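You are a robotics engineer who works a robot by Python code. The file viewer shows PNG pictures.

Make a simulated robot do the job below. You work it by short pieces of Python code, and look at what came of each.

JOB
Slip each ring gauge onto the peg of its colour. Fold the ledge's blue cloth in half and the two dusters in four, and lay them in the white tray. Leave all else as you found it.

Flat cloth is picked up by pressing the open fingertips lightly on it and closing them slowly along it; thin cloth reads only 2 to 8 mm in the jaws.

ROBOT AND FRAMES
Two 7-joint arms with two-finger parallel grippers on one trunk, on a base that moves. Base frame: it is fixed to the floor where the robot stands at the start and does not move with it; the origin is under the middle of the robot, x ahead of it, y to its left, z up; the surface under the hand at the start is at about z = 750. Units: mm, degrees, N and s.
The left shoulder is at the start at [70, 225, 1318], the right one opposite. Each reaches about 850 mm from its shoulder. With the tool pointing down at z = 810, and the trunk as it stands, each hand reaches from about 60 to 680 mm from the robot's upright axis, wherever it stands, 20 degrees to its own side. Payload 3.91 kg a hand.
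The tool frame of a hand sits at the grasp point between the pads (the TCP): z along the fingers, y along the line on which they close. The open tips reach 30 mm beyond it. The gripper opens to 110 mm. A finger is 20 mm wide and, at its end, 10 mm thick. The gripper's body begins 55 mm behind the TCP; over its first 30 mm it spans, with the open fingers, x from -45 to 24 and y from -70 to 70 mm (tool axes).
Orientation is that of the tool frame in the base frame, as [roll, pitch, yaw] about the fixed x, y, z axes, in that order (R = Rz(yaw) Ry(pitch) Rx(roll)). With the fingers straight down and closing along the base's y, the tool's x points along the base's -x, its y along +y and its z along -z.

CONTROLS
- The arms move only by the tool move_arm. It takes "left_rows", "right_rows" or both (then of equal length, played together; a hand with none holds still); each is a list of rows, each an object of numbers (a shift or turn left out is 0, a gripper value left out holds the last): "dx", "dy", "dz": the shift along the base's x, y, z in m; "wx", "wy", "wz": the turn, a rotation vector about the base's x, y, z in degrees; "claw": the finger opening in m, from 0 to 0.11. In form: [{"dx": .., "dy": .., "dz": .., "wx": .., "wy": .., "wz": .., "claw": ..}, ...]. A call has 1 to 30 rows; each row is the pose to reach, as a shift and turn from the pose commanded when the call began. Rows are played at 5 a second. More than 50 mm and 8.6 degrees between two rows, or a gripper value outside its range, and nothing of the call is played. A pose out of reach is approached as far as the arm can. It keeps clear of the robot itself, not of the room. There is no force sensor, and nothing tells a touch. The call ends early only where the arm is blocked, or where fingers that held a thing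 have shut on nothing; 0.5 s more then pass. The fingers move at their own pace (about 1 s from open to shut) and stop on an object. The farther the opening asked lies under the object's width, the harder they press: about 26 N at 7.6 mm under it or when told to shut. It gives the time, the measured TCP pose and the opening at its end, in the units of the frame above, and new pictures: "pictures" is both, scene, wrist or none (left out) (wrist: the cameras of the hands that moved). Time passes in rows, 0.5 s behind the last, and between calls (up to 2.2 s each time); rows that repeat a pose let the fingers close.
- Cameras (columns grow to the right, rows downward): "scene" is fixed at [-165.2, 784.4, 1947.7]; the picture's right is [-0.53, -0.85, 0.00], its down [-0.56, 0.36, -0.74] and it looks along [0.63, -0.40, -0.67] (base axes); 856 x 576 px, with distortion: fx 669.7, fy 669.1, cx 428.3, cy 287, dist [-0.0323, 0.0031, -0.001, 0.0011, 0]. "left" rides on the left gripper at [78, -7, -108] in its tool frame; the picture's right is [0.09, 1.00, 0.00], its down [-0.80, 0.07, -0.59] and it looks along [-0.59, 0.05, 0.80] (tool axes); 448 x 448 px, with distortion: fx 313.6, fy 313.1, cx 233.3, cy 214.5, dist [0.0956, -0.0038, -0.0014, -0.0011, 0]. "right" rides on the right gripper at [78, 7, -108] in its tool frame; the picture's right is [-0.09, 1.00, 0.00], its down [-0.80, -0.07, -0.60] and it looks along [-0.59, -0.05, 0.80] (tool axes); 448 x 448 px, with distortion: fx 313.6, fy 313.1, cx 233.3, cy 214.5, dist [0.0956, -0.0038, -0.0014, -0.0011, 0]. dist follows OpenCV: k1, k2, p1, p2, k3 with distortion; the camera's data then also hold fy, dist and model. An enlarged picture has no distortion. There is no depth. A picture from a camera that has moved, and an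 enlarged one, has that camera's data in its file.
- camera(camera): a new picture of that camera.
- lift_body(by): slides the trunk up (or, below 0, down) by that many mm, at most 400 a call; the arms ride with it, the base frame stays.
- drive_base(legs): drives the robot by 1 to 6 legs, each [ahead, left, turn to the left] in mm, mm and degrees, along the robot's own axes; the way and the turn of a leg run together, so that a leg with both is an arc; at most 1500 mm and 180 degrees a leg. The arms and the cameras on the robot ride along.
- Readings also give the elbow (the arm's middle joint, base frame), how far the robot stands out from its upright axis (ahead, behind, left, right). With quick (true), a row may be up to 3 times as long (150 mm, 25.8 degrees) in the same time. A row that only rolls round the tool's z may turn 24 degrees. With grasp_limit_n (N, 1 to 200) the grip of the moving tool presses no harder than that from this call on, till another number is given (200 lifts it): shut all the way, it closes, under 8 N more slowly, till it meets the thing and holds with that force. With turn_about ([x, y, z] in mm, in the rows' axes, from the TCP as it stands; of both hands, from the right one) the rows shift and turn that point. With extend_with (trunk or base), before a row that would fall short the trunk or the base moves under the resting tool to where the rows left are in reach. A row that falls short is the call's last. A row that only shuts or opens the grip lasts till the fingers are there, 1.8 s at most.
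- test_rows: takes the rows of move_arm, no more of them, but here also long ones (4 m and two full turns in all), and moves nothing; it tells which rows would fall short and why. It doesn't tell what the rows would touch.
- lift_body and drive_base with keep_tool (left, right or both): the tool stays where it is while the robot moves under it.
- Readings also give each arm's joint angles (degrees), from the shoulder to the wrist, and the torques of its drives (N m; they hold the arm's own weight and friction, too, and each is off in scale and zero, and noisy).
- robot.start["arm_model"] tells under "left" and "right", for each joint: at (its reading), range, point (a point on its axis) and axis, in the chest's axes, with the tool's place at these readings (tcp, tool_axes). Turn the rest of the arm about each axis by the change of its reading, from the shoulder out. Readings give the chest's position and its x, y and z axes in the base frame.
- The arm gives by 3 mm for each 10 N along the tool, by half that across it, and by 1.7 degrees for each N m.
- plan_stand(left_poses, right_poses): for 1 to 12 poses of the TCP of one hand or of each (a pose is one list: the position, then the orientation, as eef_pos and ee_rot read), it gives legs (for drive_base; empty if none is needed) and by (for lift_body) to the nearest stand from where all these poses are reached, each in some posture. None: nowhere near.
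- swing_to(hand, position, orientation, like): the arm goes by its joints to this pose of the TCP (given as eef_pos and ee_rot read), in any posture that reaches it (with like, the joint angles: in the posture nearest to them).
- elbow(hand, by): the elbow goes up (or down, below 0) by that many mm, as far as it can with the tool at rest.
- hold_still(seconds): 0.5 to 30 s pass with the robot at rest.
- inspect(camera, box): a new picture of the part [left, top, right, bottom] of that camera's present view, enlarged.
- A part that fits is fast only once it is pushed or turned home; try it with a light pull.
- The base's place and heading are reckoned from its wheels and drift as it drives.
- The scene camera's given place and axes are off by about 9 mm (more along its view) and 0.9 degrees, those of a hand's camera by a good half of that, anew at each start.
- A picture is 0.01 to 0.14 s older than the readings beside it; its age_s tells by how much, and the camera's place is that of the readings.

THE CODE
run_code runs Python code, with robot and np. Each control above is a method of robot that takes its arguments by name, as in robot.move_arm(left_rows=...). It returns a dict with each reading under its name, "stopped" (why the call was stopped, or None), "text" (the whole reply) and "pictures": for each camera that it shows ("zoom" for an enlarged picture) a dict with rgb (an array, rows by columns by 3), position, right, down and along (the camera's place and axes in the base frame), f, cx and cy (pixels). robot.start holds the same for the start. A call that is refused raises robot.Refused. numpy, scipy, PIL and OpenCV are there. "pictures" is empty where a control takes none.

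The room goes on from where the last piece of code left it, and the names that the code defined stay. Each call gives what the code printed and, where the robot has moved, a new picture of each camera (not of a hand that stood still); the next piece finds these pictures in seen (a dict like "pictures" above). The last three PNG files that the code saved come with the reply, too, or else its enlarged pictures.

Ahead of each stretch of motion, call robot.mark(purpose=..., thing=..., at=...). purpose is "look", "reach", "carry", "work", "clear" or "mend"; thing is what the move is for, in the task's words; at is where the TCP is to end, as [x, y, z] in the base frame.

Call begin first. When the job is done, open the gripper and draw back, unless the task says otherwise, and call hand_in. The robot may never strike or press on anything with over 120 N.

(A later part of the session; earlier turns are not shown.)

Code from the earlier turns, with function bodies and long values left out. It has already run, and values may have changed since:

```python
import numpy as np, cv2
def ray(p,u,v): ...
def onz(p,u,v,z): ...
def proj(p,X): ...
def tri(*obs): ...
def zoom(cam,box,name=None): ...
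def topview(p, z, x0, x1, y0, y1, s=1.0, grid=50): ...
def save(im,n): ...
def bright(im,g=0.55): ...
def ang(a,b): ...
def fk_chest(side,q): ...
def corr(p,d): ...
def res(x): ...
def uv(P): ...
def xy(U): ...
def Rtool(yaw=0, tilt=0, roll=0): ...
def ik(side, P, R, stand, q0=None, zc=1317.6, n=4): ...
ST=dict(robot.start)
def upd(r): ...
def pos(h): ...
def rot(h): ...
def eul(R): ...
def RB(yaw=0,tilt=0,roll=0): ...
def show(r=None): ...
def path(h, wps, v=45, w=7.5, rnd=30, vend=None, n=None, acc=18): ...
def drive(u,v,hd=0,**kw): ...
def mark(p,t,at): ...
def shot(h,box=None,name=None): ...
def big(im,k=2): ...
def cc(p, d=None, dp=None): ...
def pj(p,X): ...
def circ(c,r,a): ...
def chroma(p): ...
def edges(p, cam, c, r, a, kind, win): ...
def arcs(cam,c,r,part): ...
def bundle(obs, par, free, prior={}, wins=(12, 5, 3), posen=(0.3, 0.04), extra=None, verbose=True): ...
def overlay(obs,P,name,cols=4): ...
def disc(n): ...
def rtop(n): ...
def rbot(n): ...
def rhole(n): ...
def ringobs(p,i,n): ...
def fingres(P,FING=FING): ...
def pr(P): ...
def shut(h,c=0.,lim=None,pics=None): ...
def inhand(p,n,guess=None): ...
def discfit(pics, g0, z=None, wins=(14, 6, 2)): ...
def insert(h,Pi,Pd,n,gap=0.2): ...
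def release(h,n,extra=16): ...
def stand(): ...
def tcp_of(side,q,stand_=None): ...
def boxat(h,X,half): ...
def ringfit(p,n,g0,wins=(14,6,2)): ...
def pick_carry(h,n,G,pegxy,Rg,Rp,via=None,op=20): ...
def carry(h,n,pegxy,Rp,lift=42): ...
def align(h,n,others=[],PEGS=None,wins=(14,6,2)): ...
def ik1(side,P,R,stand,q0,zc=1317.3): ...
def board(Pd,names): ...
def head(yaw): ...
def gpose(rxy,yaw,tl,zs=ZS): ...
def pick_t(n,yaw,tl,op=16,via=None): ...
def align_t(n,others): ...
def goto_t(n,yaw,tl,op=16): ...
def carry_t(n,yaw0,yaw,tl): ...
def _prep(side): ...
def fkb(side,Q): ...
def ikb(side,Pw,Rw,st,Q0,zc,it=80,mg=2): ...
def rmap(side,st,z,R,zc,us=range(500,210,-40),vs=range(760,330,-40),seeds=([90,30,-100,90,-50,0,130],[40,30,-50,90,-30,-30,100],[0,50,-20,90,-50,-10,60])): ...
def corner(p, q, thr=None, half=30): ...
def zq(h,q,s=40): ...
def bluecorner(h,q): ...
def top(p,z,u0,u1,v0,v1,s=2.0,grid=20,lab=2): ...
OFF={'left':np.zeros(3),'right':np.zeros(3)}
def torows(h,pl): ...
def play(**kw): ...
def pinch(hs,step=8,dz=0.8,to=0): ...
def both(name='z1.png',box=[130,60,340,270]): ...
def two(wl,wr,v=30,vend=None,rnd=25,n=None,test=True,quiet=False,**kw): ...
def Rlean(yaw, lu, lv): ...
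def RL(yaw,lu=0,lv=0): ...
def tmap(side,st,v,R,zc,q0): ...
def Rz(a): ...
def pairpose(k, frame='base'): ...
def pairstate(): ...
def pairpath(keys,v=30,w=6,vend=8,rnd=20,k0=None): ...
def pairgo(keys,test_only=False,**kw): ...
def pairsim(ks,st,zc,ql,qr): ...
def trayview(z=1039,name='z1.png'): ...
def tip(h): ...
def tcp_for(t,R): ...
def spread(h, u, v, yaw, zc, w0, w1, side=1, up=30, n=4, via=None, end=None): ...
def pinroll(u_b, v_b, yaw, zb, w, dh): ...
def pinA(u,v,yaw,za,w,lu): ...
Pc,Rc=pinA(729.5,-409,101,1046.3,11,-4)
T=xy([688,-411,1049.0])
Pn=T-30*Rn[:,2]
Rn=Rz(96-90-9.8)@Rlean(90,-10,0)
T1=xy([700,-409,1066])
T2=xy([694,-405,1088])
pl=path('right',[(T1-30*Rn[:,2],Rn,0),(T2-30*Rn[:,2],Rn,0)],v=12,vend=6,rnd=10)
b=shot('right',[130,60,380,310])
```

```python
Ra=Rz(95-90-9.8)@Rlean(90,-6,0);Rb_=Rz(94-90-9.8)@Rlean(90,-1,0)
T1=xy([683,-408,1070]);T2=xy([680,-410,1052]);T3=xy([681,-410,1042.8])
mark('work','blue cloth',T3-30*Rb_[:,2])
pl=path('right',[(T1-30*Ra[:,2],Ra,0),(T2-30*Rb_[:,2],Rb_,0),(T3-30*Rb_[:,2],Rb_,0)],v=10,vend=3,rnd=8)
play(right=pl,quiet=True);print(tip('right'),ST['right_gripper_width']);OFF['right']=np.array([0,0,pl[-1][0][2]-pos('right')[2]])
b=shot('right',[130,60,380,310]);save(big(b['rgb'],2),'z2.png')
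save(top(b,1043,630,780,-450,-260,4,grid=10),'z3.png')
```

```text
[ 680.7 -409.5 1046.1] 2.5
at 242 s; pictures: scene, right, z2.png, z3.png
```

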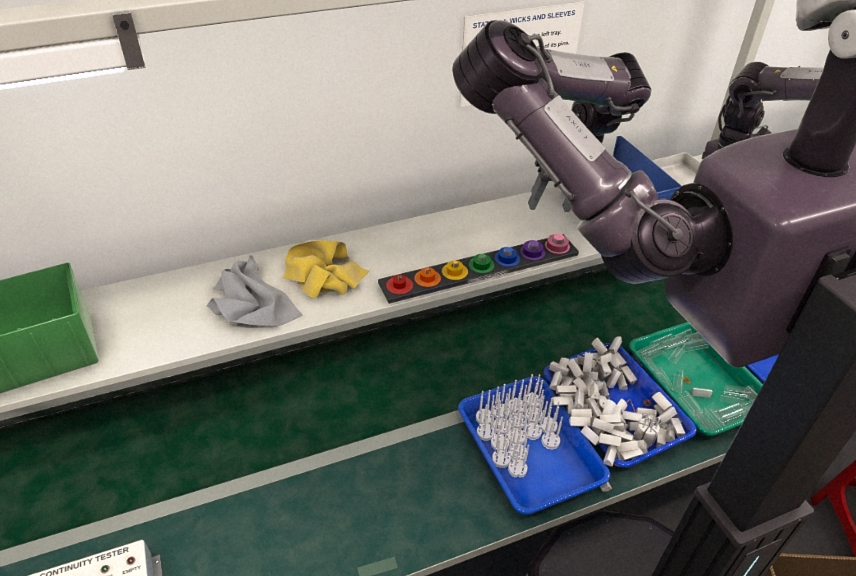

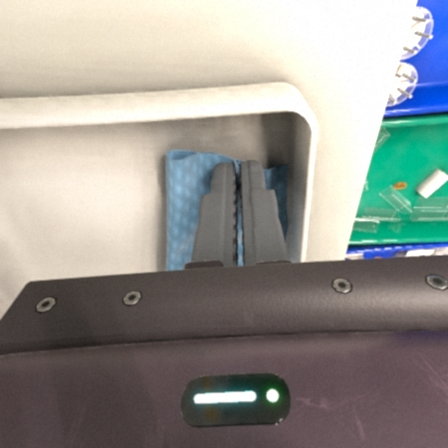

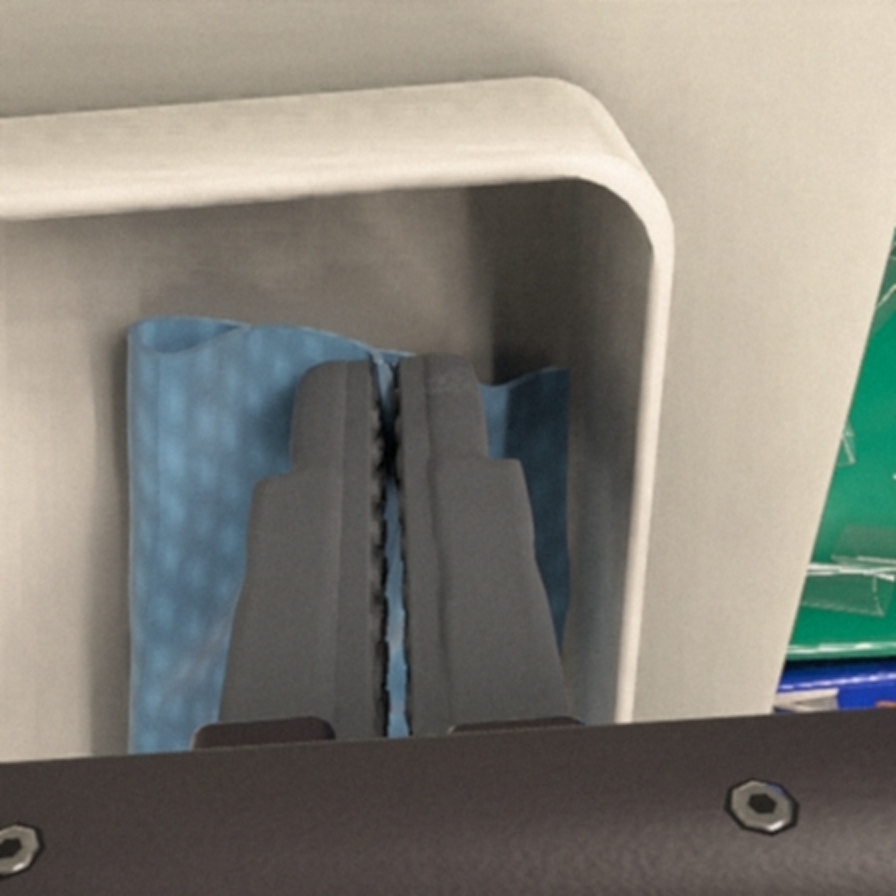

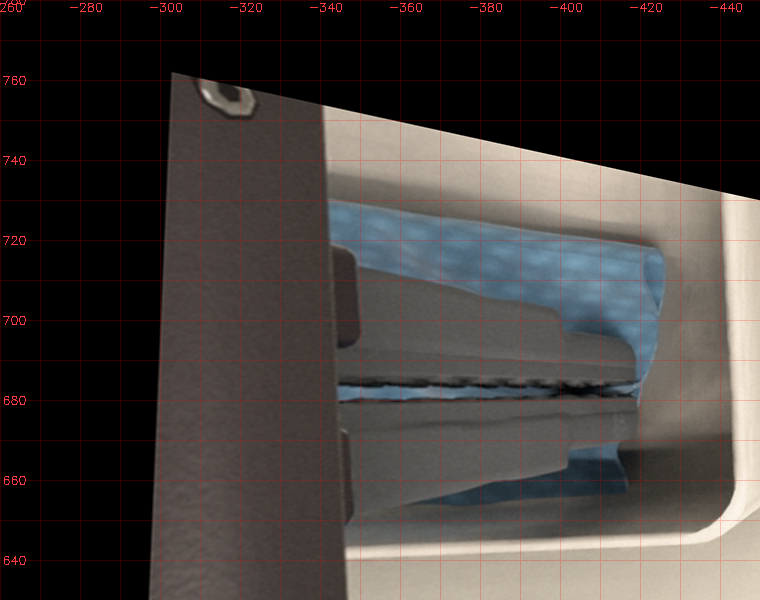

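```python
Rb_=Rz(95-90-9.8)@Rlean(90,0,0)
zt=1043.0
T=xy([738,-406,zt]);P1=T-30*Rb_[:,2]
mark('work','blue cloth',P1)
pl=path('right',[(P1,Rb_,0)],v=12,vend=6)
pl=[(np.r_[p[:2],P1[2]],r,c) for p,r,c in pl]
yd=Rb_[:,1]
for w in (8,14,20,26):
    pl.append((P1+yd*(w-2.5)/2+[0,0,-0.3],Rb_,w))
pl.append(pl[-1])
play(right=pl,quiet=True);print(tip('right'),ST['right_gripper_width']);OFF['right']=np.array([0,0,pl[-1][0][2]-pos('right')[2]])
b=shot('right',[130,60,380,310]);save(big(b['rgb'],2),'z2.png')
save(top(b,1043,670,820,-450,-260,4,grid=10),'z3.png')
```

```text
[ 729.  -406.8 1045. ] 25.8
at 244 s; pictures: scene, right, z2.png, z3.png
```

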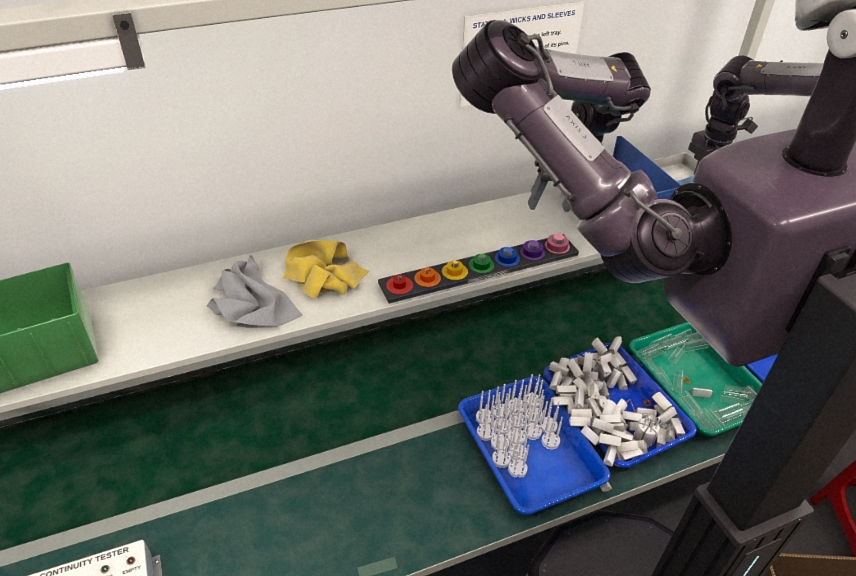

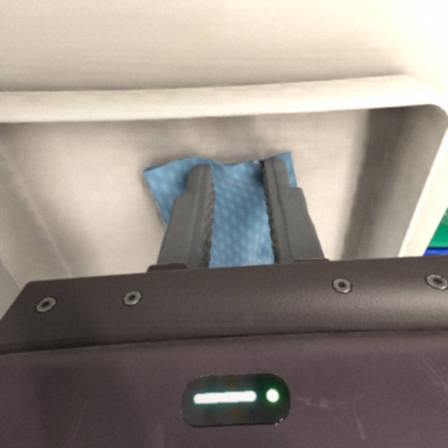

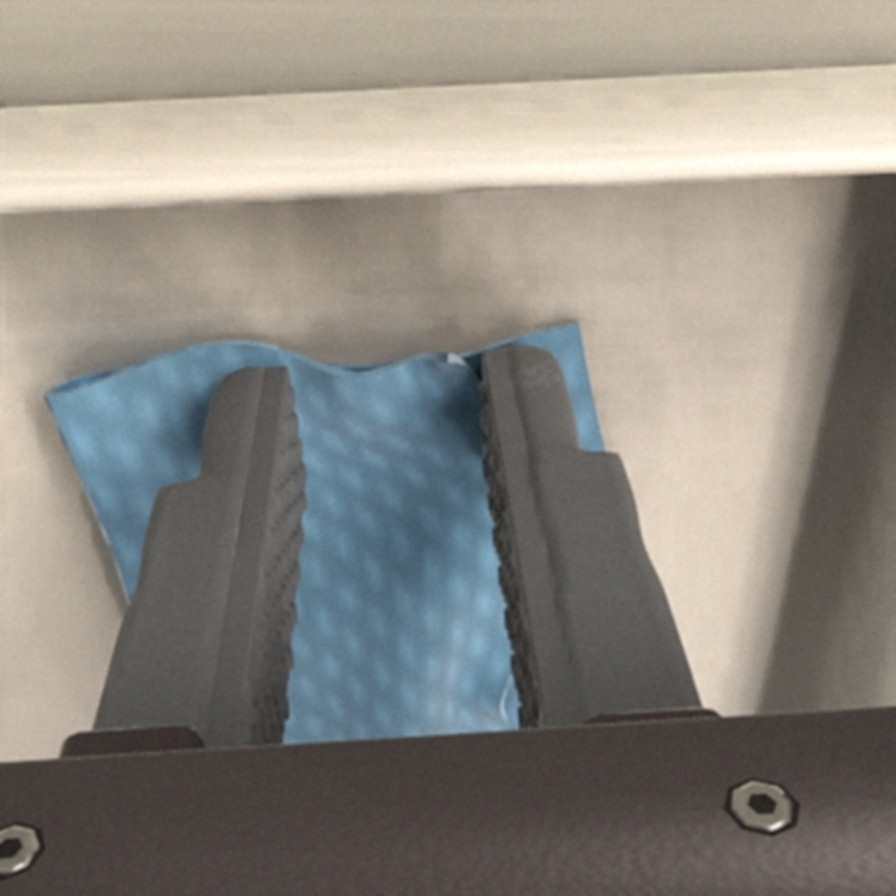

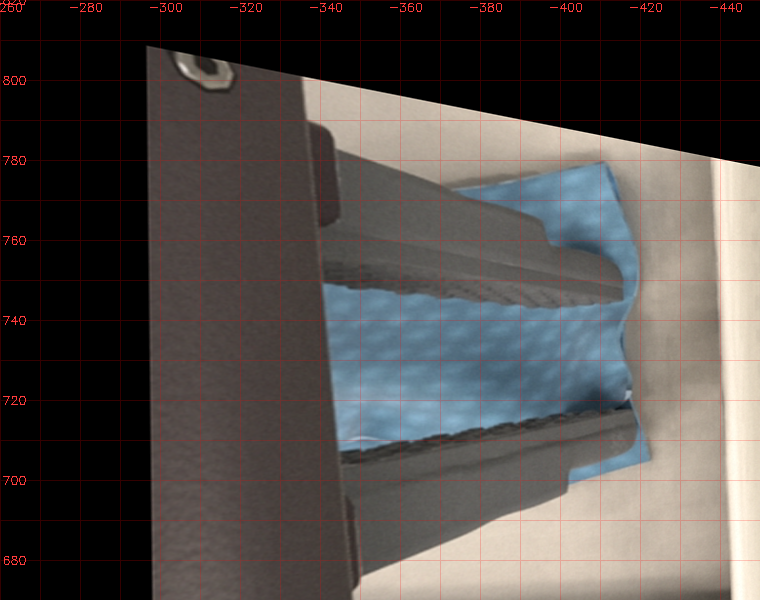

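```python
P=pos('right');Ph=xy([735,-335,1135]);Rh=RL(98,0,0)
mark('reach','blue cloth',Ph)
pl=path('right',[(P+[0,0,20],None,26),(Ph,Rh,70)],v=30,vend=8,rnd=12)
t=play(right=pl,test=True)
if 'every row' in t['text']: play(right=pl,quiet=True)
b=shot('right',[120,40,360,280]);save(big(b['rgb'],2),'z2.png')
save(top(b,1043,650,820,-450,-240,4,grid=10),'z3.png')
```

```text
5 rows: every row is in reach
at 246 s; pictures: scene, right, z2.png, z3.png
```

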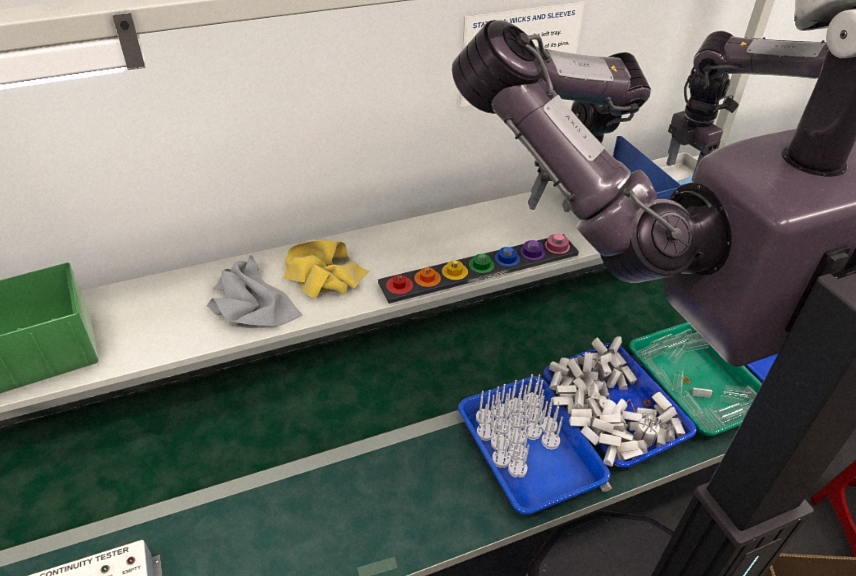

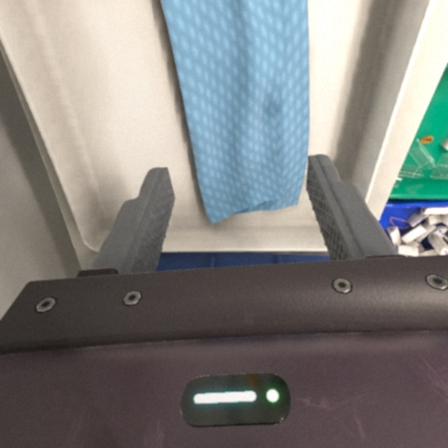

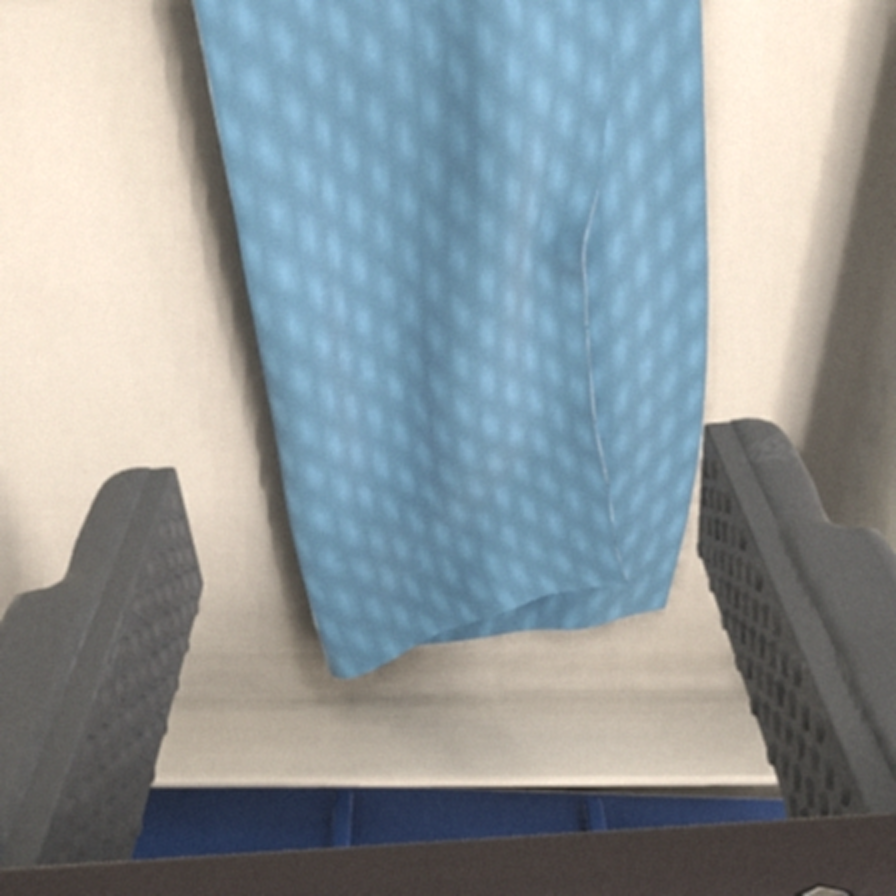

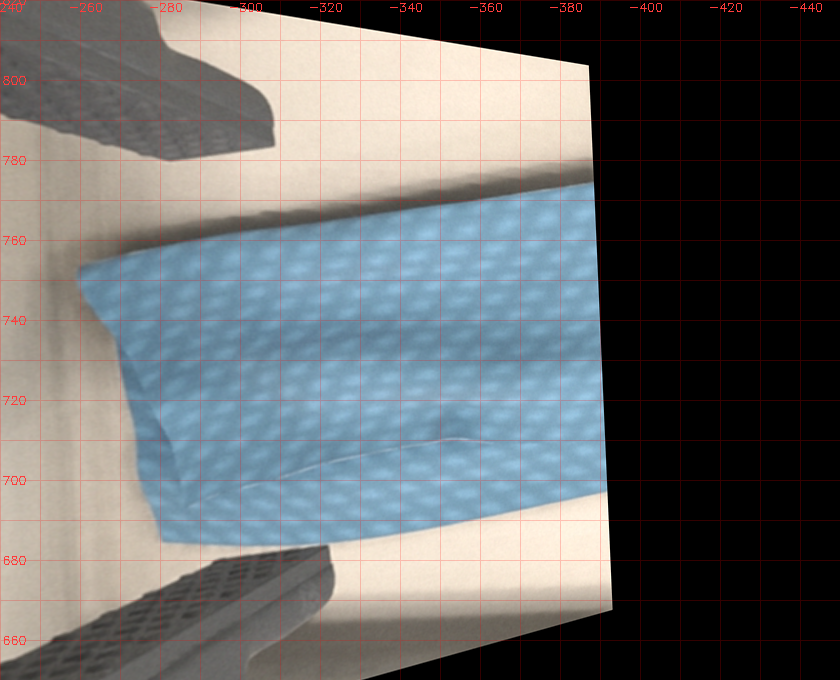

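```python
R0=RL(99.5,0,0);G=xy([735,-349,1072.2])
mark('work','blue cloth',xy([802,-343,1072.2]))
pl=path('right',[(G+[0,0,22],R0,38),(G,None,None)],v=25,vend=4,rnd=10)
pl+=[(G,R0,38),(G,R0,43),(G,R0,44)]
t=play(right=pl,test=True)
if 'every row' in t['text']:
    play(right=pl,quiet=True);print(pos('right')-G);OFF['right']=np.array([0,0,G[2]-pos('right')[2]])
b=shot('right',[120,40,360,280]);save(big(b['rgb'],2),'z2.png')
save(top(b,1043,650,820,-450,-240,4,grid=10),'z3.png')
```

```text
7 rows: every row is in reach
[ 0.4 -0.4  2.5]
at 247 s; pictures: scene, right, z2.png, z3.png
```

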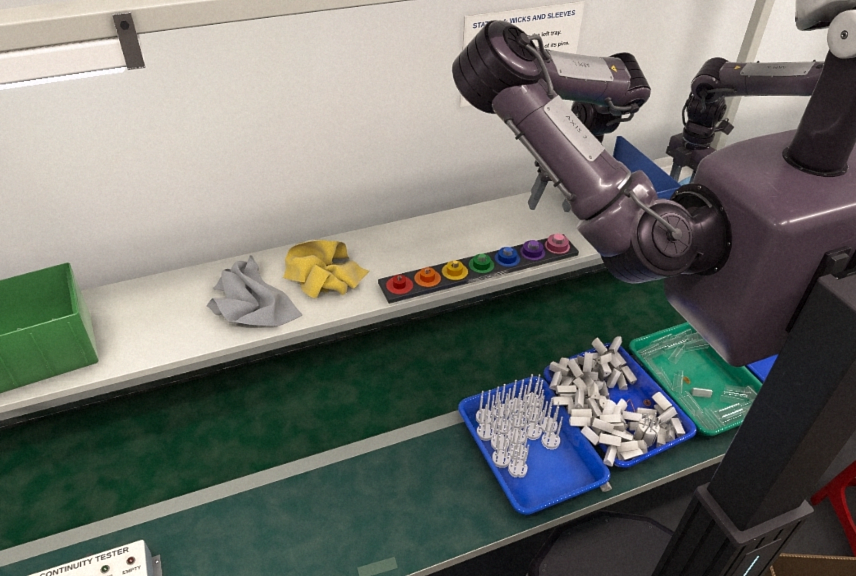

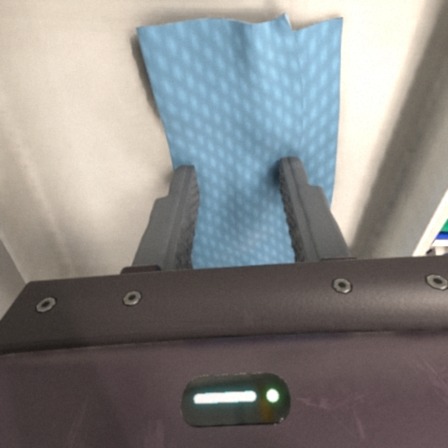

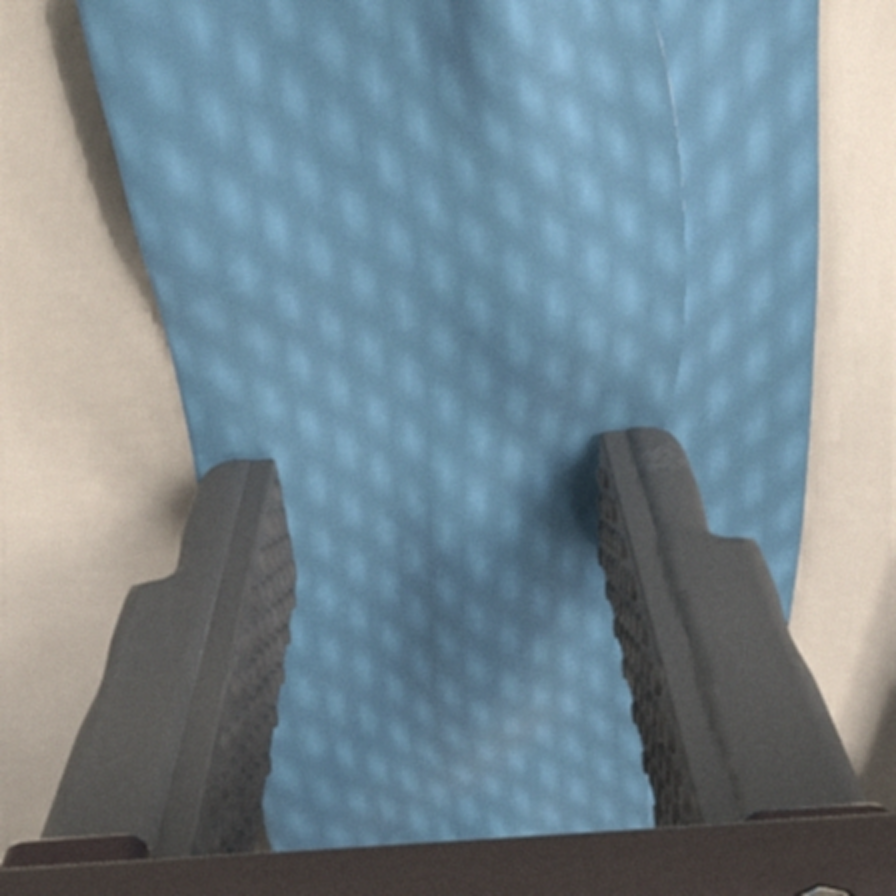

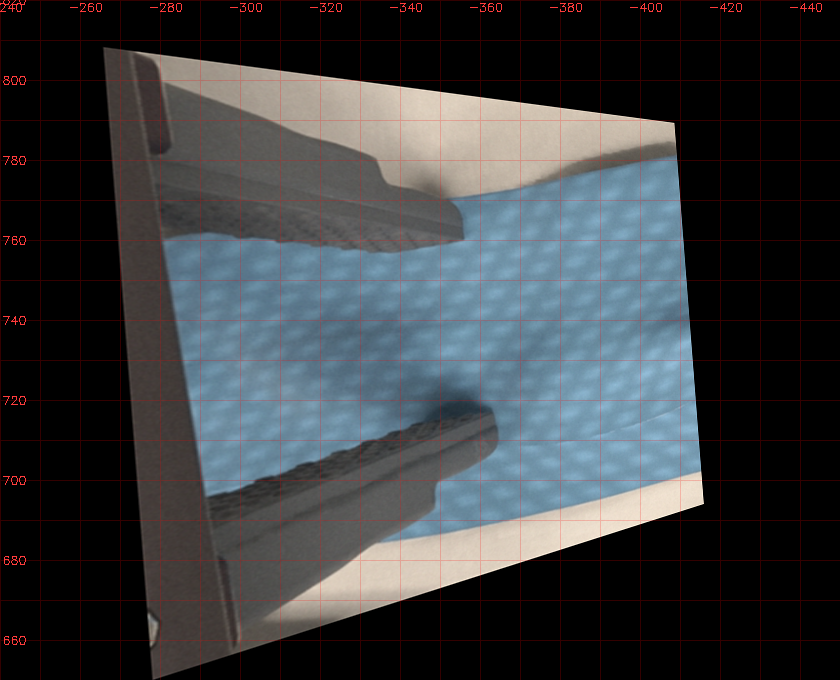

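```python
G=xy([735,-349,1072.4]);G2=xy([800,-347,1072.4])
pl=[]
for s_ in [0.05,0.17,0.33,0.5,0.67,0.83,0.95,1,1]:
    pl.append((G+(G2-G)*s_,RL(99.5-6.0*s_),44))
R1=RL(93.5)
pl+=[(G2+[0,0,5],R1,44),(G2+[0,0,22],R1,44),(xy([792,-365,1125]),R1,50),(xy([778,-385,1160]),R1,60),(xy([770,-395,1175]),R1,60)]
t=play(right=pl,test=True)
if 'every row' in t['text']:
    play(right=pl[:9],quiet=True);OFF['right']=np.array([0,0,G2[2]-pos('right')[2]])
    mark('clear','blue cloth',pl[-1][0])
    play(right=pl[9:])
b=shot('right',[60,0,400,280]);save(big(b['rgb'],2),'z2.png')
save(top(b,1043,650,870,-460,-230,3.5,grid=10),'z3.png')
```

```text
14 rows: every row is in reach
left uvz [ 586.9  116.7 1234.4] rpy [169.3  10.4 156.8] w 60.5 q [ 134.   31. -118.  125.  -74.   15.  165.] el [ 432.  342. 1578.]
right uvz [ 771.1 -395.2 1174.7] rpy [-179.8   -0.1  -96.3] w 59.5 q [ 110.   36. -126.   58.  -78.   26.   16.] el [ 474. -413. 1476.]
t 250.9 base uv [159.2 -21.3] -0.1 chest z 1399.9 stopped None
at 251 s; pictures: scene, right, z2.png, z3.png
```

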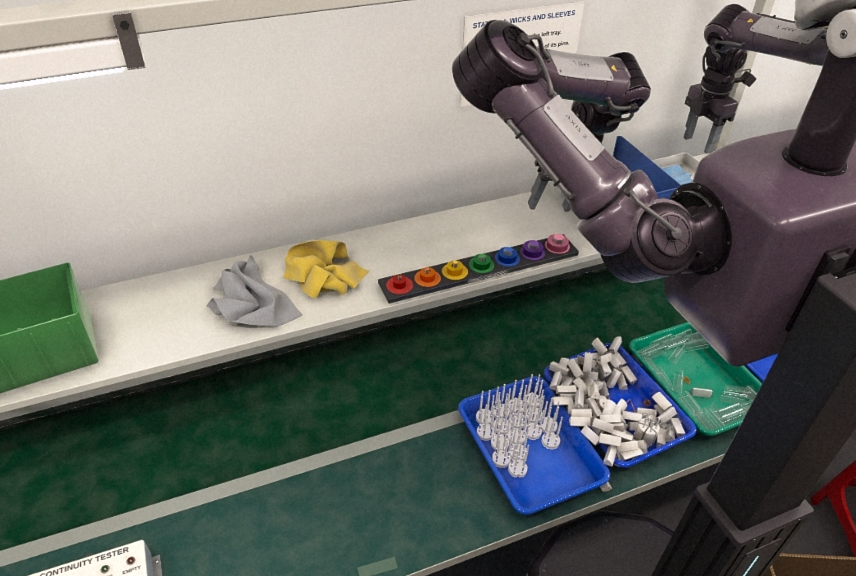

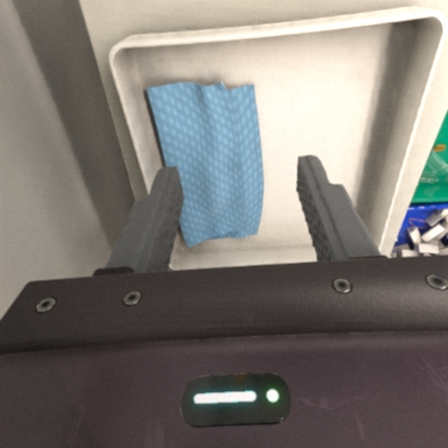

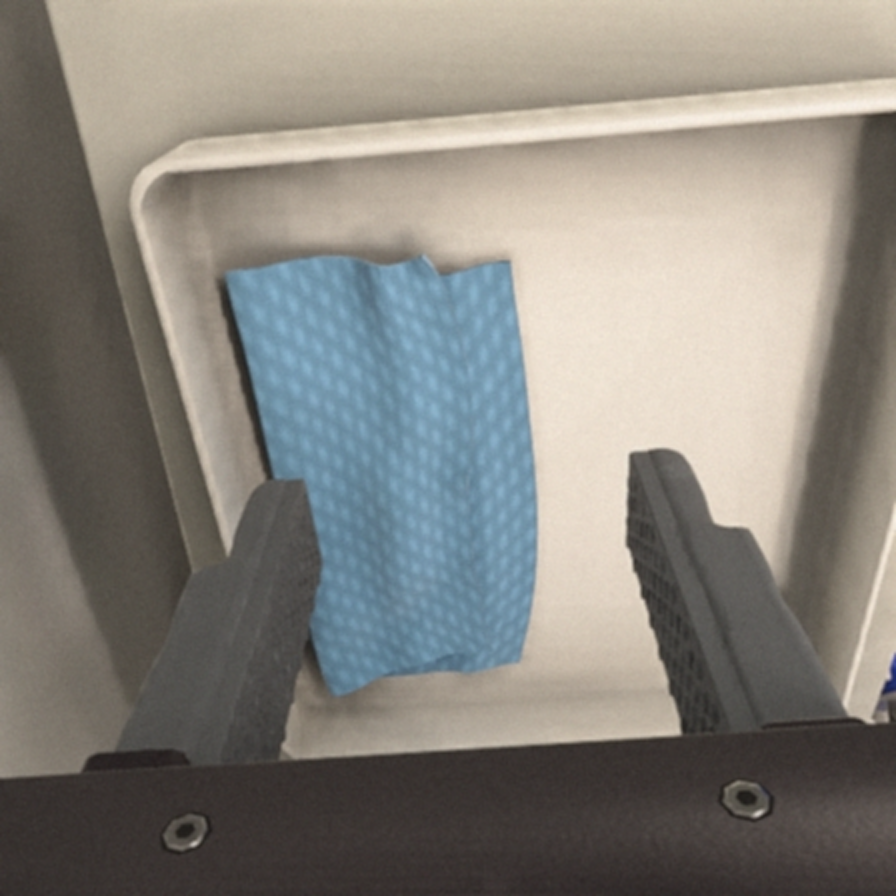

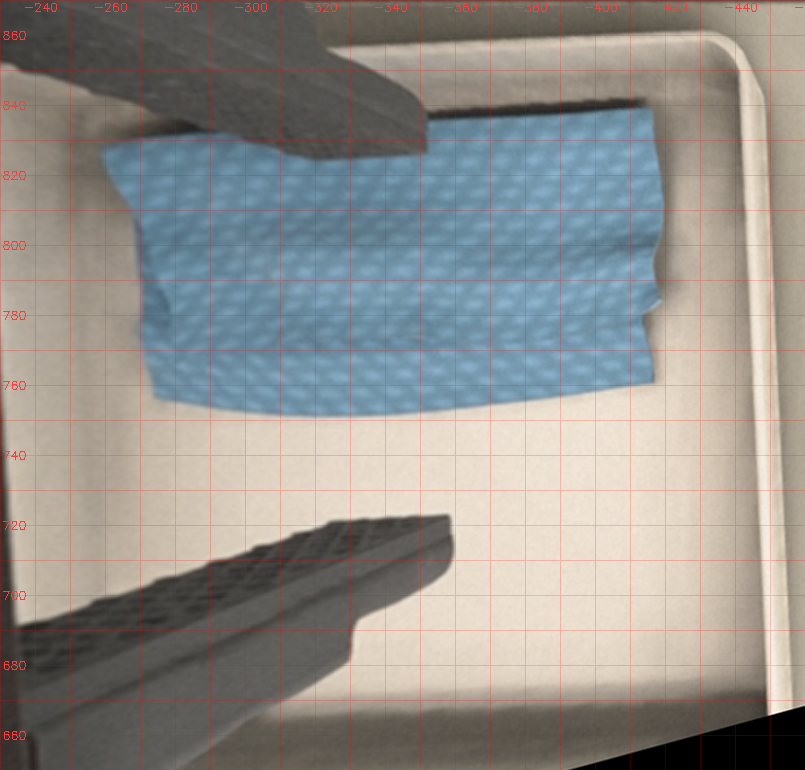

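```python
G,RG=pinA(802.5,-401,98,1043.8,32,-4)
mark('mend','blue cloth',G)
pl=path('right',[(G+[0,0,22],RG,32),(G,None,None)],v=35,vend=3,rnd=12)
t=play(right=pl,test=True)
if 'every row' in t['text']:
    play(right=pl,quiet=True);print(pos('right')-G,ST['right_gripper_width']);OFF['right']=np.array([0,0,G[2]-pos('right')[2]])
b=shot('right',[170,80,310,220]);save(big(b['rgb'],2),'z1.png')
```

```text
5 rows: every row is in reach
[ 0.2 -1.1  1.7] 32.5
at 252 s; pictures: scene, right, z1.png
```

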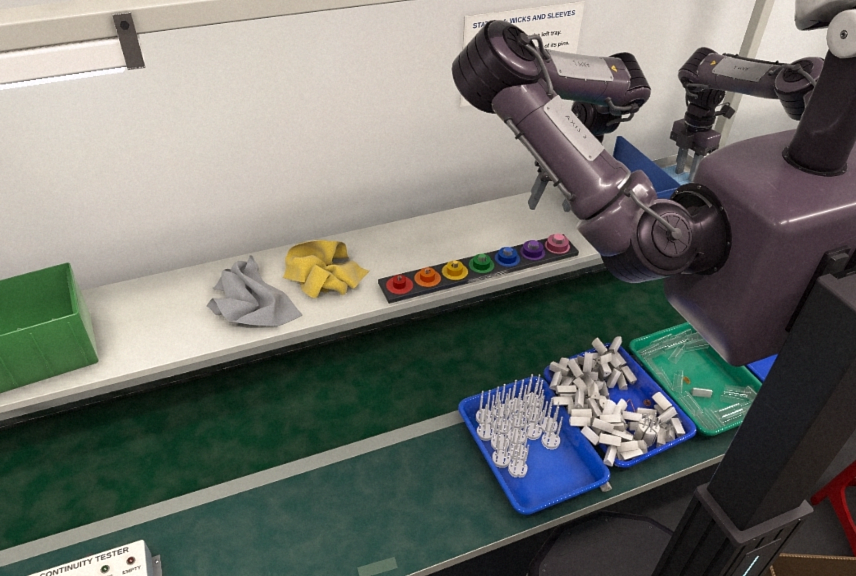

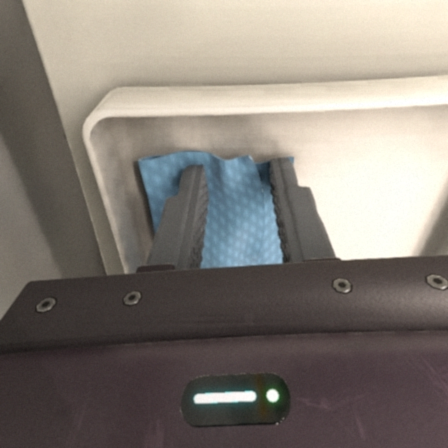

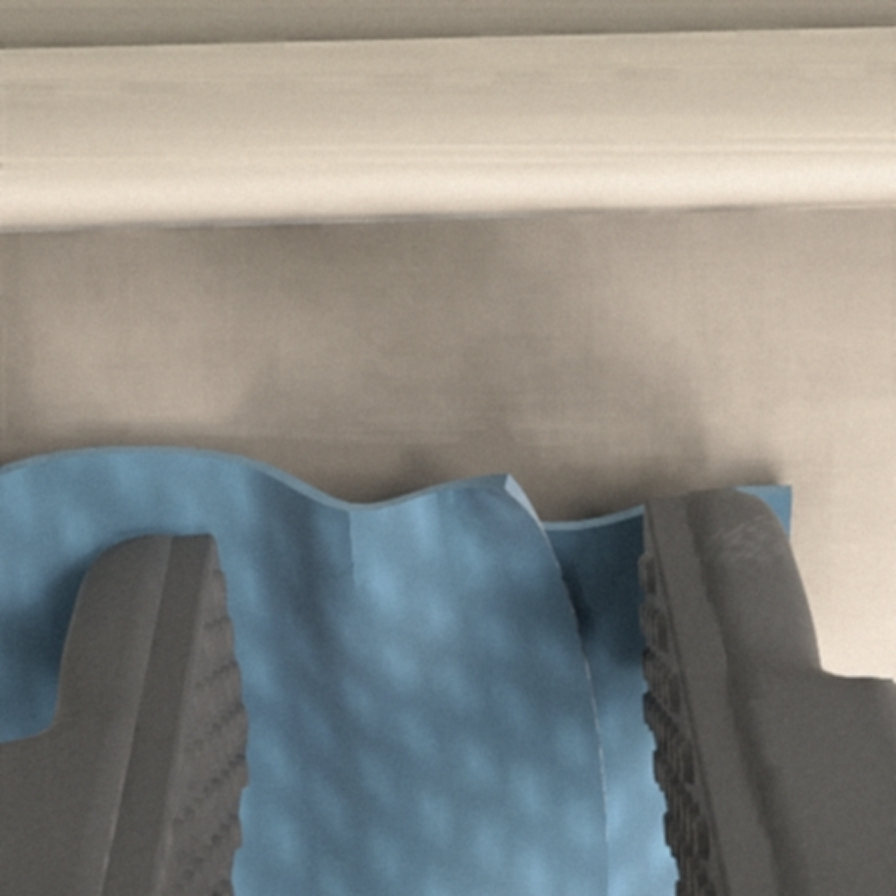

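```python
pl=[(*pinA(802.5,-401,98,1044.2,w,l),w) for w,l in ((28,-4.5),(24,-5),(20,-5.5),(16,-6),(13,-6))]
pl.append(pl[-1])
play(right=pl,quiet=True);print(pos('right')-pl[-1][0],ST['right_gripper_width']);OFF['right']=np.array([0,0,pl[-1][0][2]-pos('right')[2]])
b=shot('right',[180,110,330,230]);save(big(b['rgb'],2),'z1.png')
save(top(b,1043,740,850,-440,-360,7,grid=10),'z3.png')
```

```text
[-2.2  1.5  1.4] 12.5
at 254 s; pictures: scene, right, z1.png, z3.png
```

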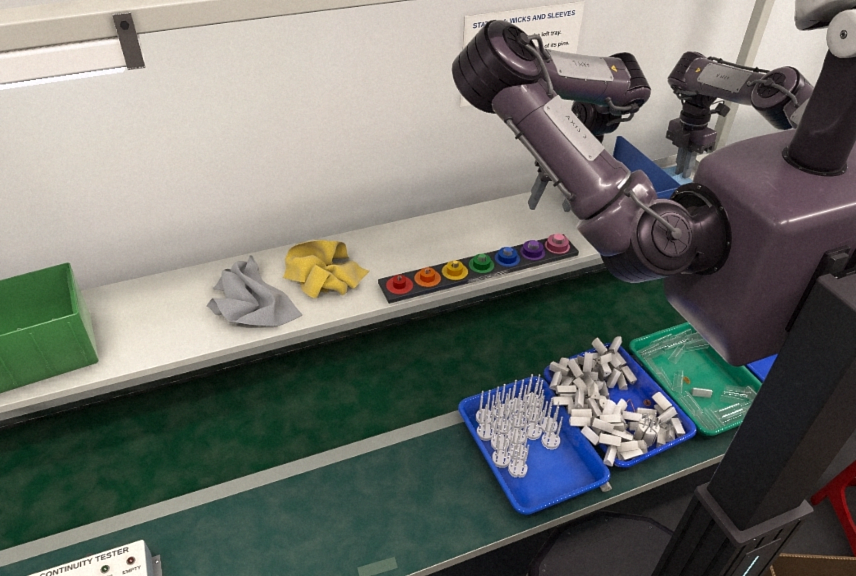

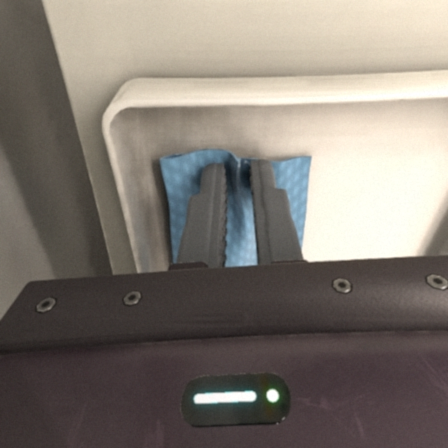

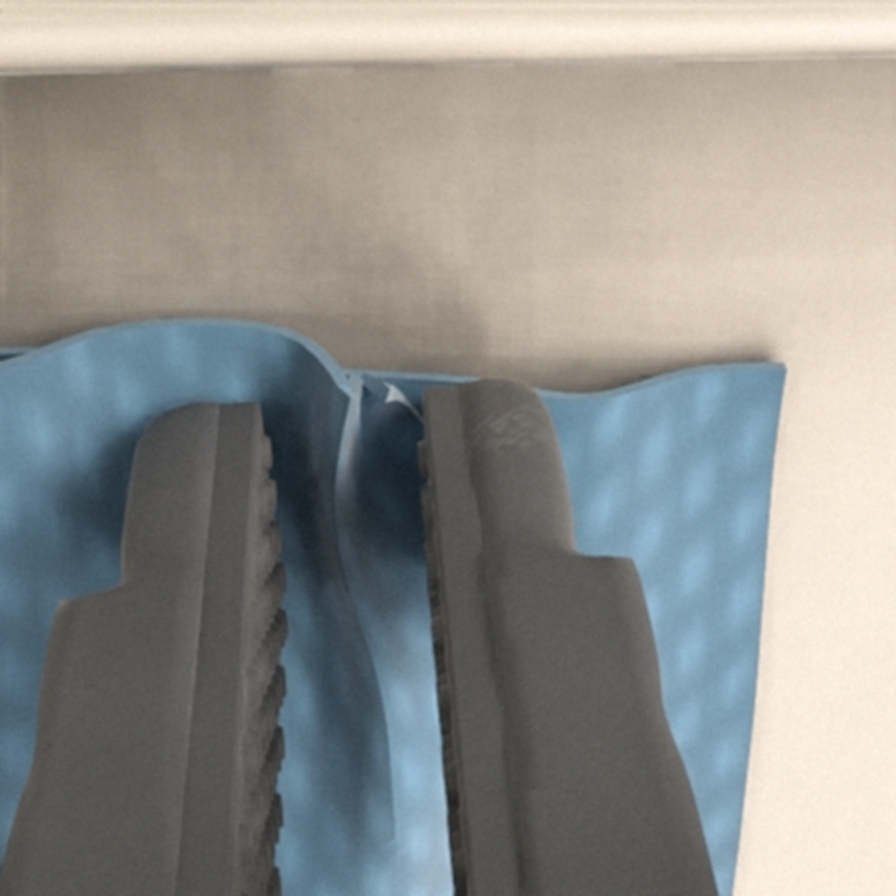

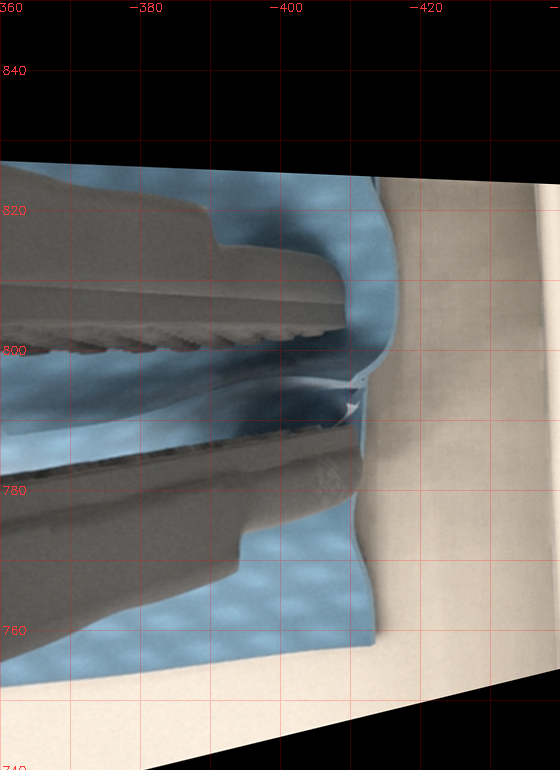

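```python
Pc,Rc=pinA(801,-400,98,1046.3,11,-5)
pl=[(Pc-[0,0,1.0],Rc,9),(Pc,Rc,4),(Pc,Rc,0),(Pc,Rc,0),(Pc,Rc,0)]
play(right=pl,quiet=True);print(pos('right')-Pc,ST['right_gripper_width'])
if ST['right_gripper_width']>0.8:
    Ra=Rz(100-90-9.8)@Rlean(90,-6,0);Rn=Rz(96-90-9.8)@Rlean(90,-8,0)
    T1=xy([790,-400,1050]);T2=xy([698,-404,1051]);T3=xy([692,-400,1088])
    mark('mend','blue cloth',T3-30*Rn[:,2])
    pl=path('right',[(T1-30*Rc[:,2],Rc,0),(T2-30*Ra[:,2],Ra,0),(T3-30*Rn[:,2],Rn,0)],v=18,vend=6,rnd=10)
    t=play(right=pl,test=True)
    if 'every row' in t['text']: play(right=pl,quiet=True)
    print(tip('right'),ST['right_gripper_width'])
    b=shot('right',[130,60,380,310]);save(big(b['rgb'],2),'z2.png')
    save(top(b,1043,630,780,-450,-260,4,grid=10),'z3.png')
```

```text
[0.4 0.7 0. ] 2.5
9 rows: every row is in reach
[ 689.5 -400.  1088.5] 2.5
at 257 s; pictures: scene, right, z2.png, z3.png
```

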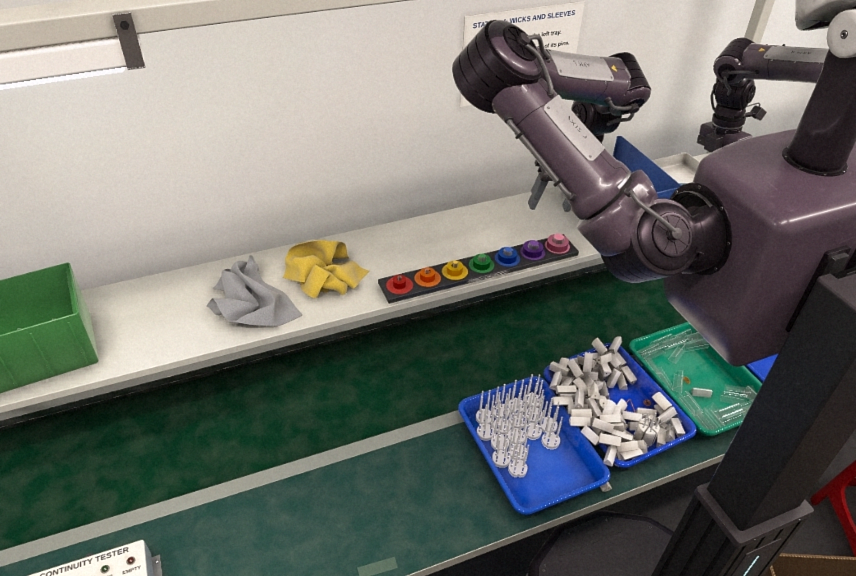

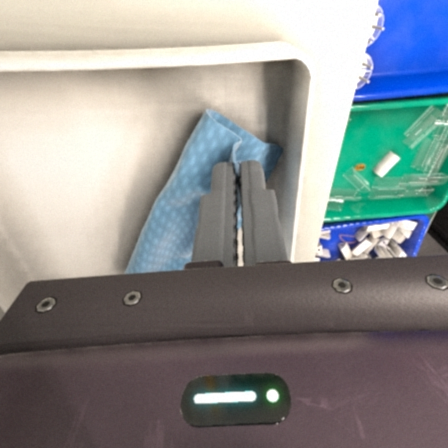

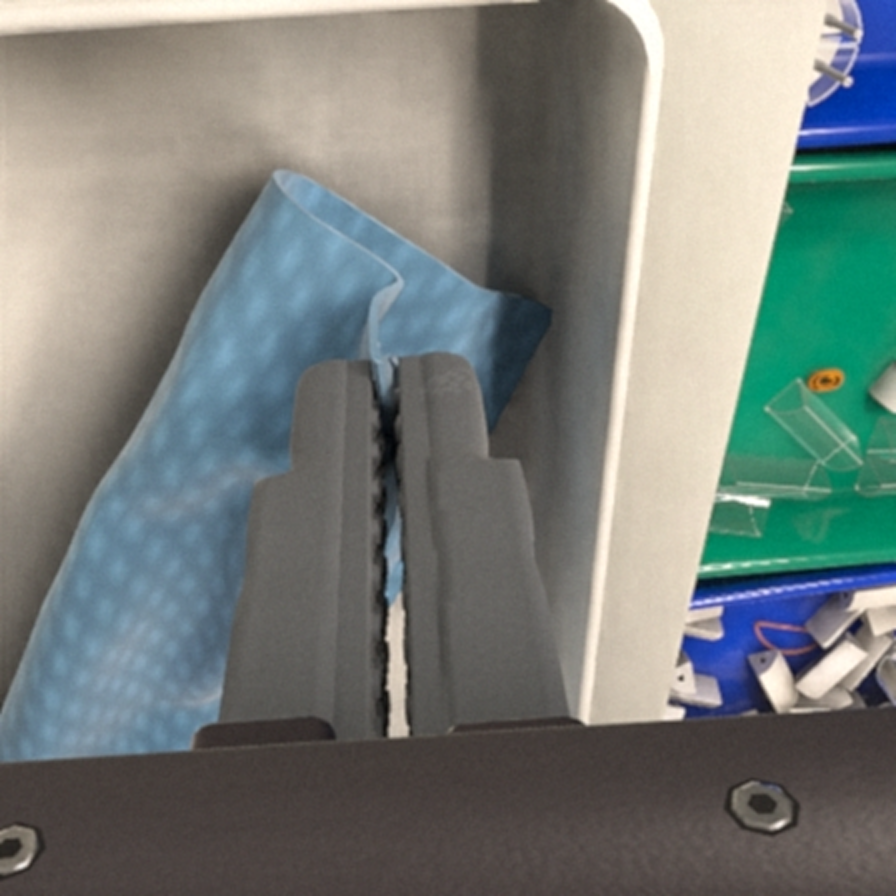

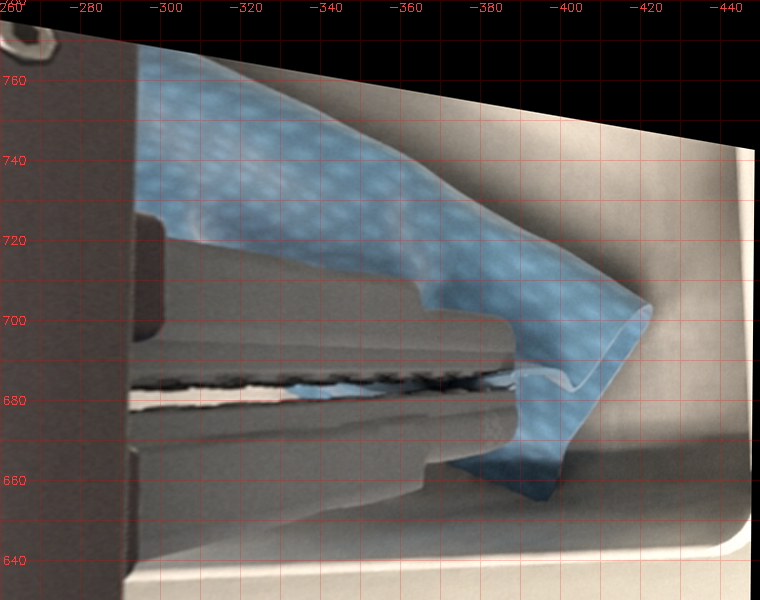

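```python
def Rl(yaw,lu): return Rz(yaw-90-9.8)@Rlean(90,lu,0)
Ra=Rl(84,-7);Rb_=Rl(76,-6)
T1=xy([681,-397,1074]);T2=xy([677,-395,1054])
mark('mend','blue cloth',T2-30*Rb_[:,2])
pl=path('right',[(T1-30*Ra[:,2],Ra,0),(T2-30*Rb_[:,2],Rb_,0)],v=10,w=5,vend=4,rnd=8)
t=play(right=pl,test=True)
if 'every row' in t['text']: play(right=pl,quiet=True)
print(tip('right'),ST['right_gripper_width'])
b=shot('right',[130,60,380,310]);save(big(b['rgb'],2),'z2.png')
save(top(b,1043,630,780,-450,-260,4,grid=10),'z3.png')
```

```text
5 rows: every row is in reach
[ 676.9 -394.9 1053.4] 2.5
at 259 s; pictures: scene, right, z2.png, z3.png
```

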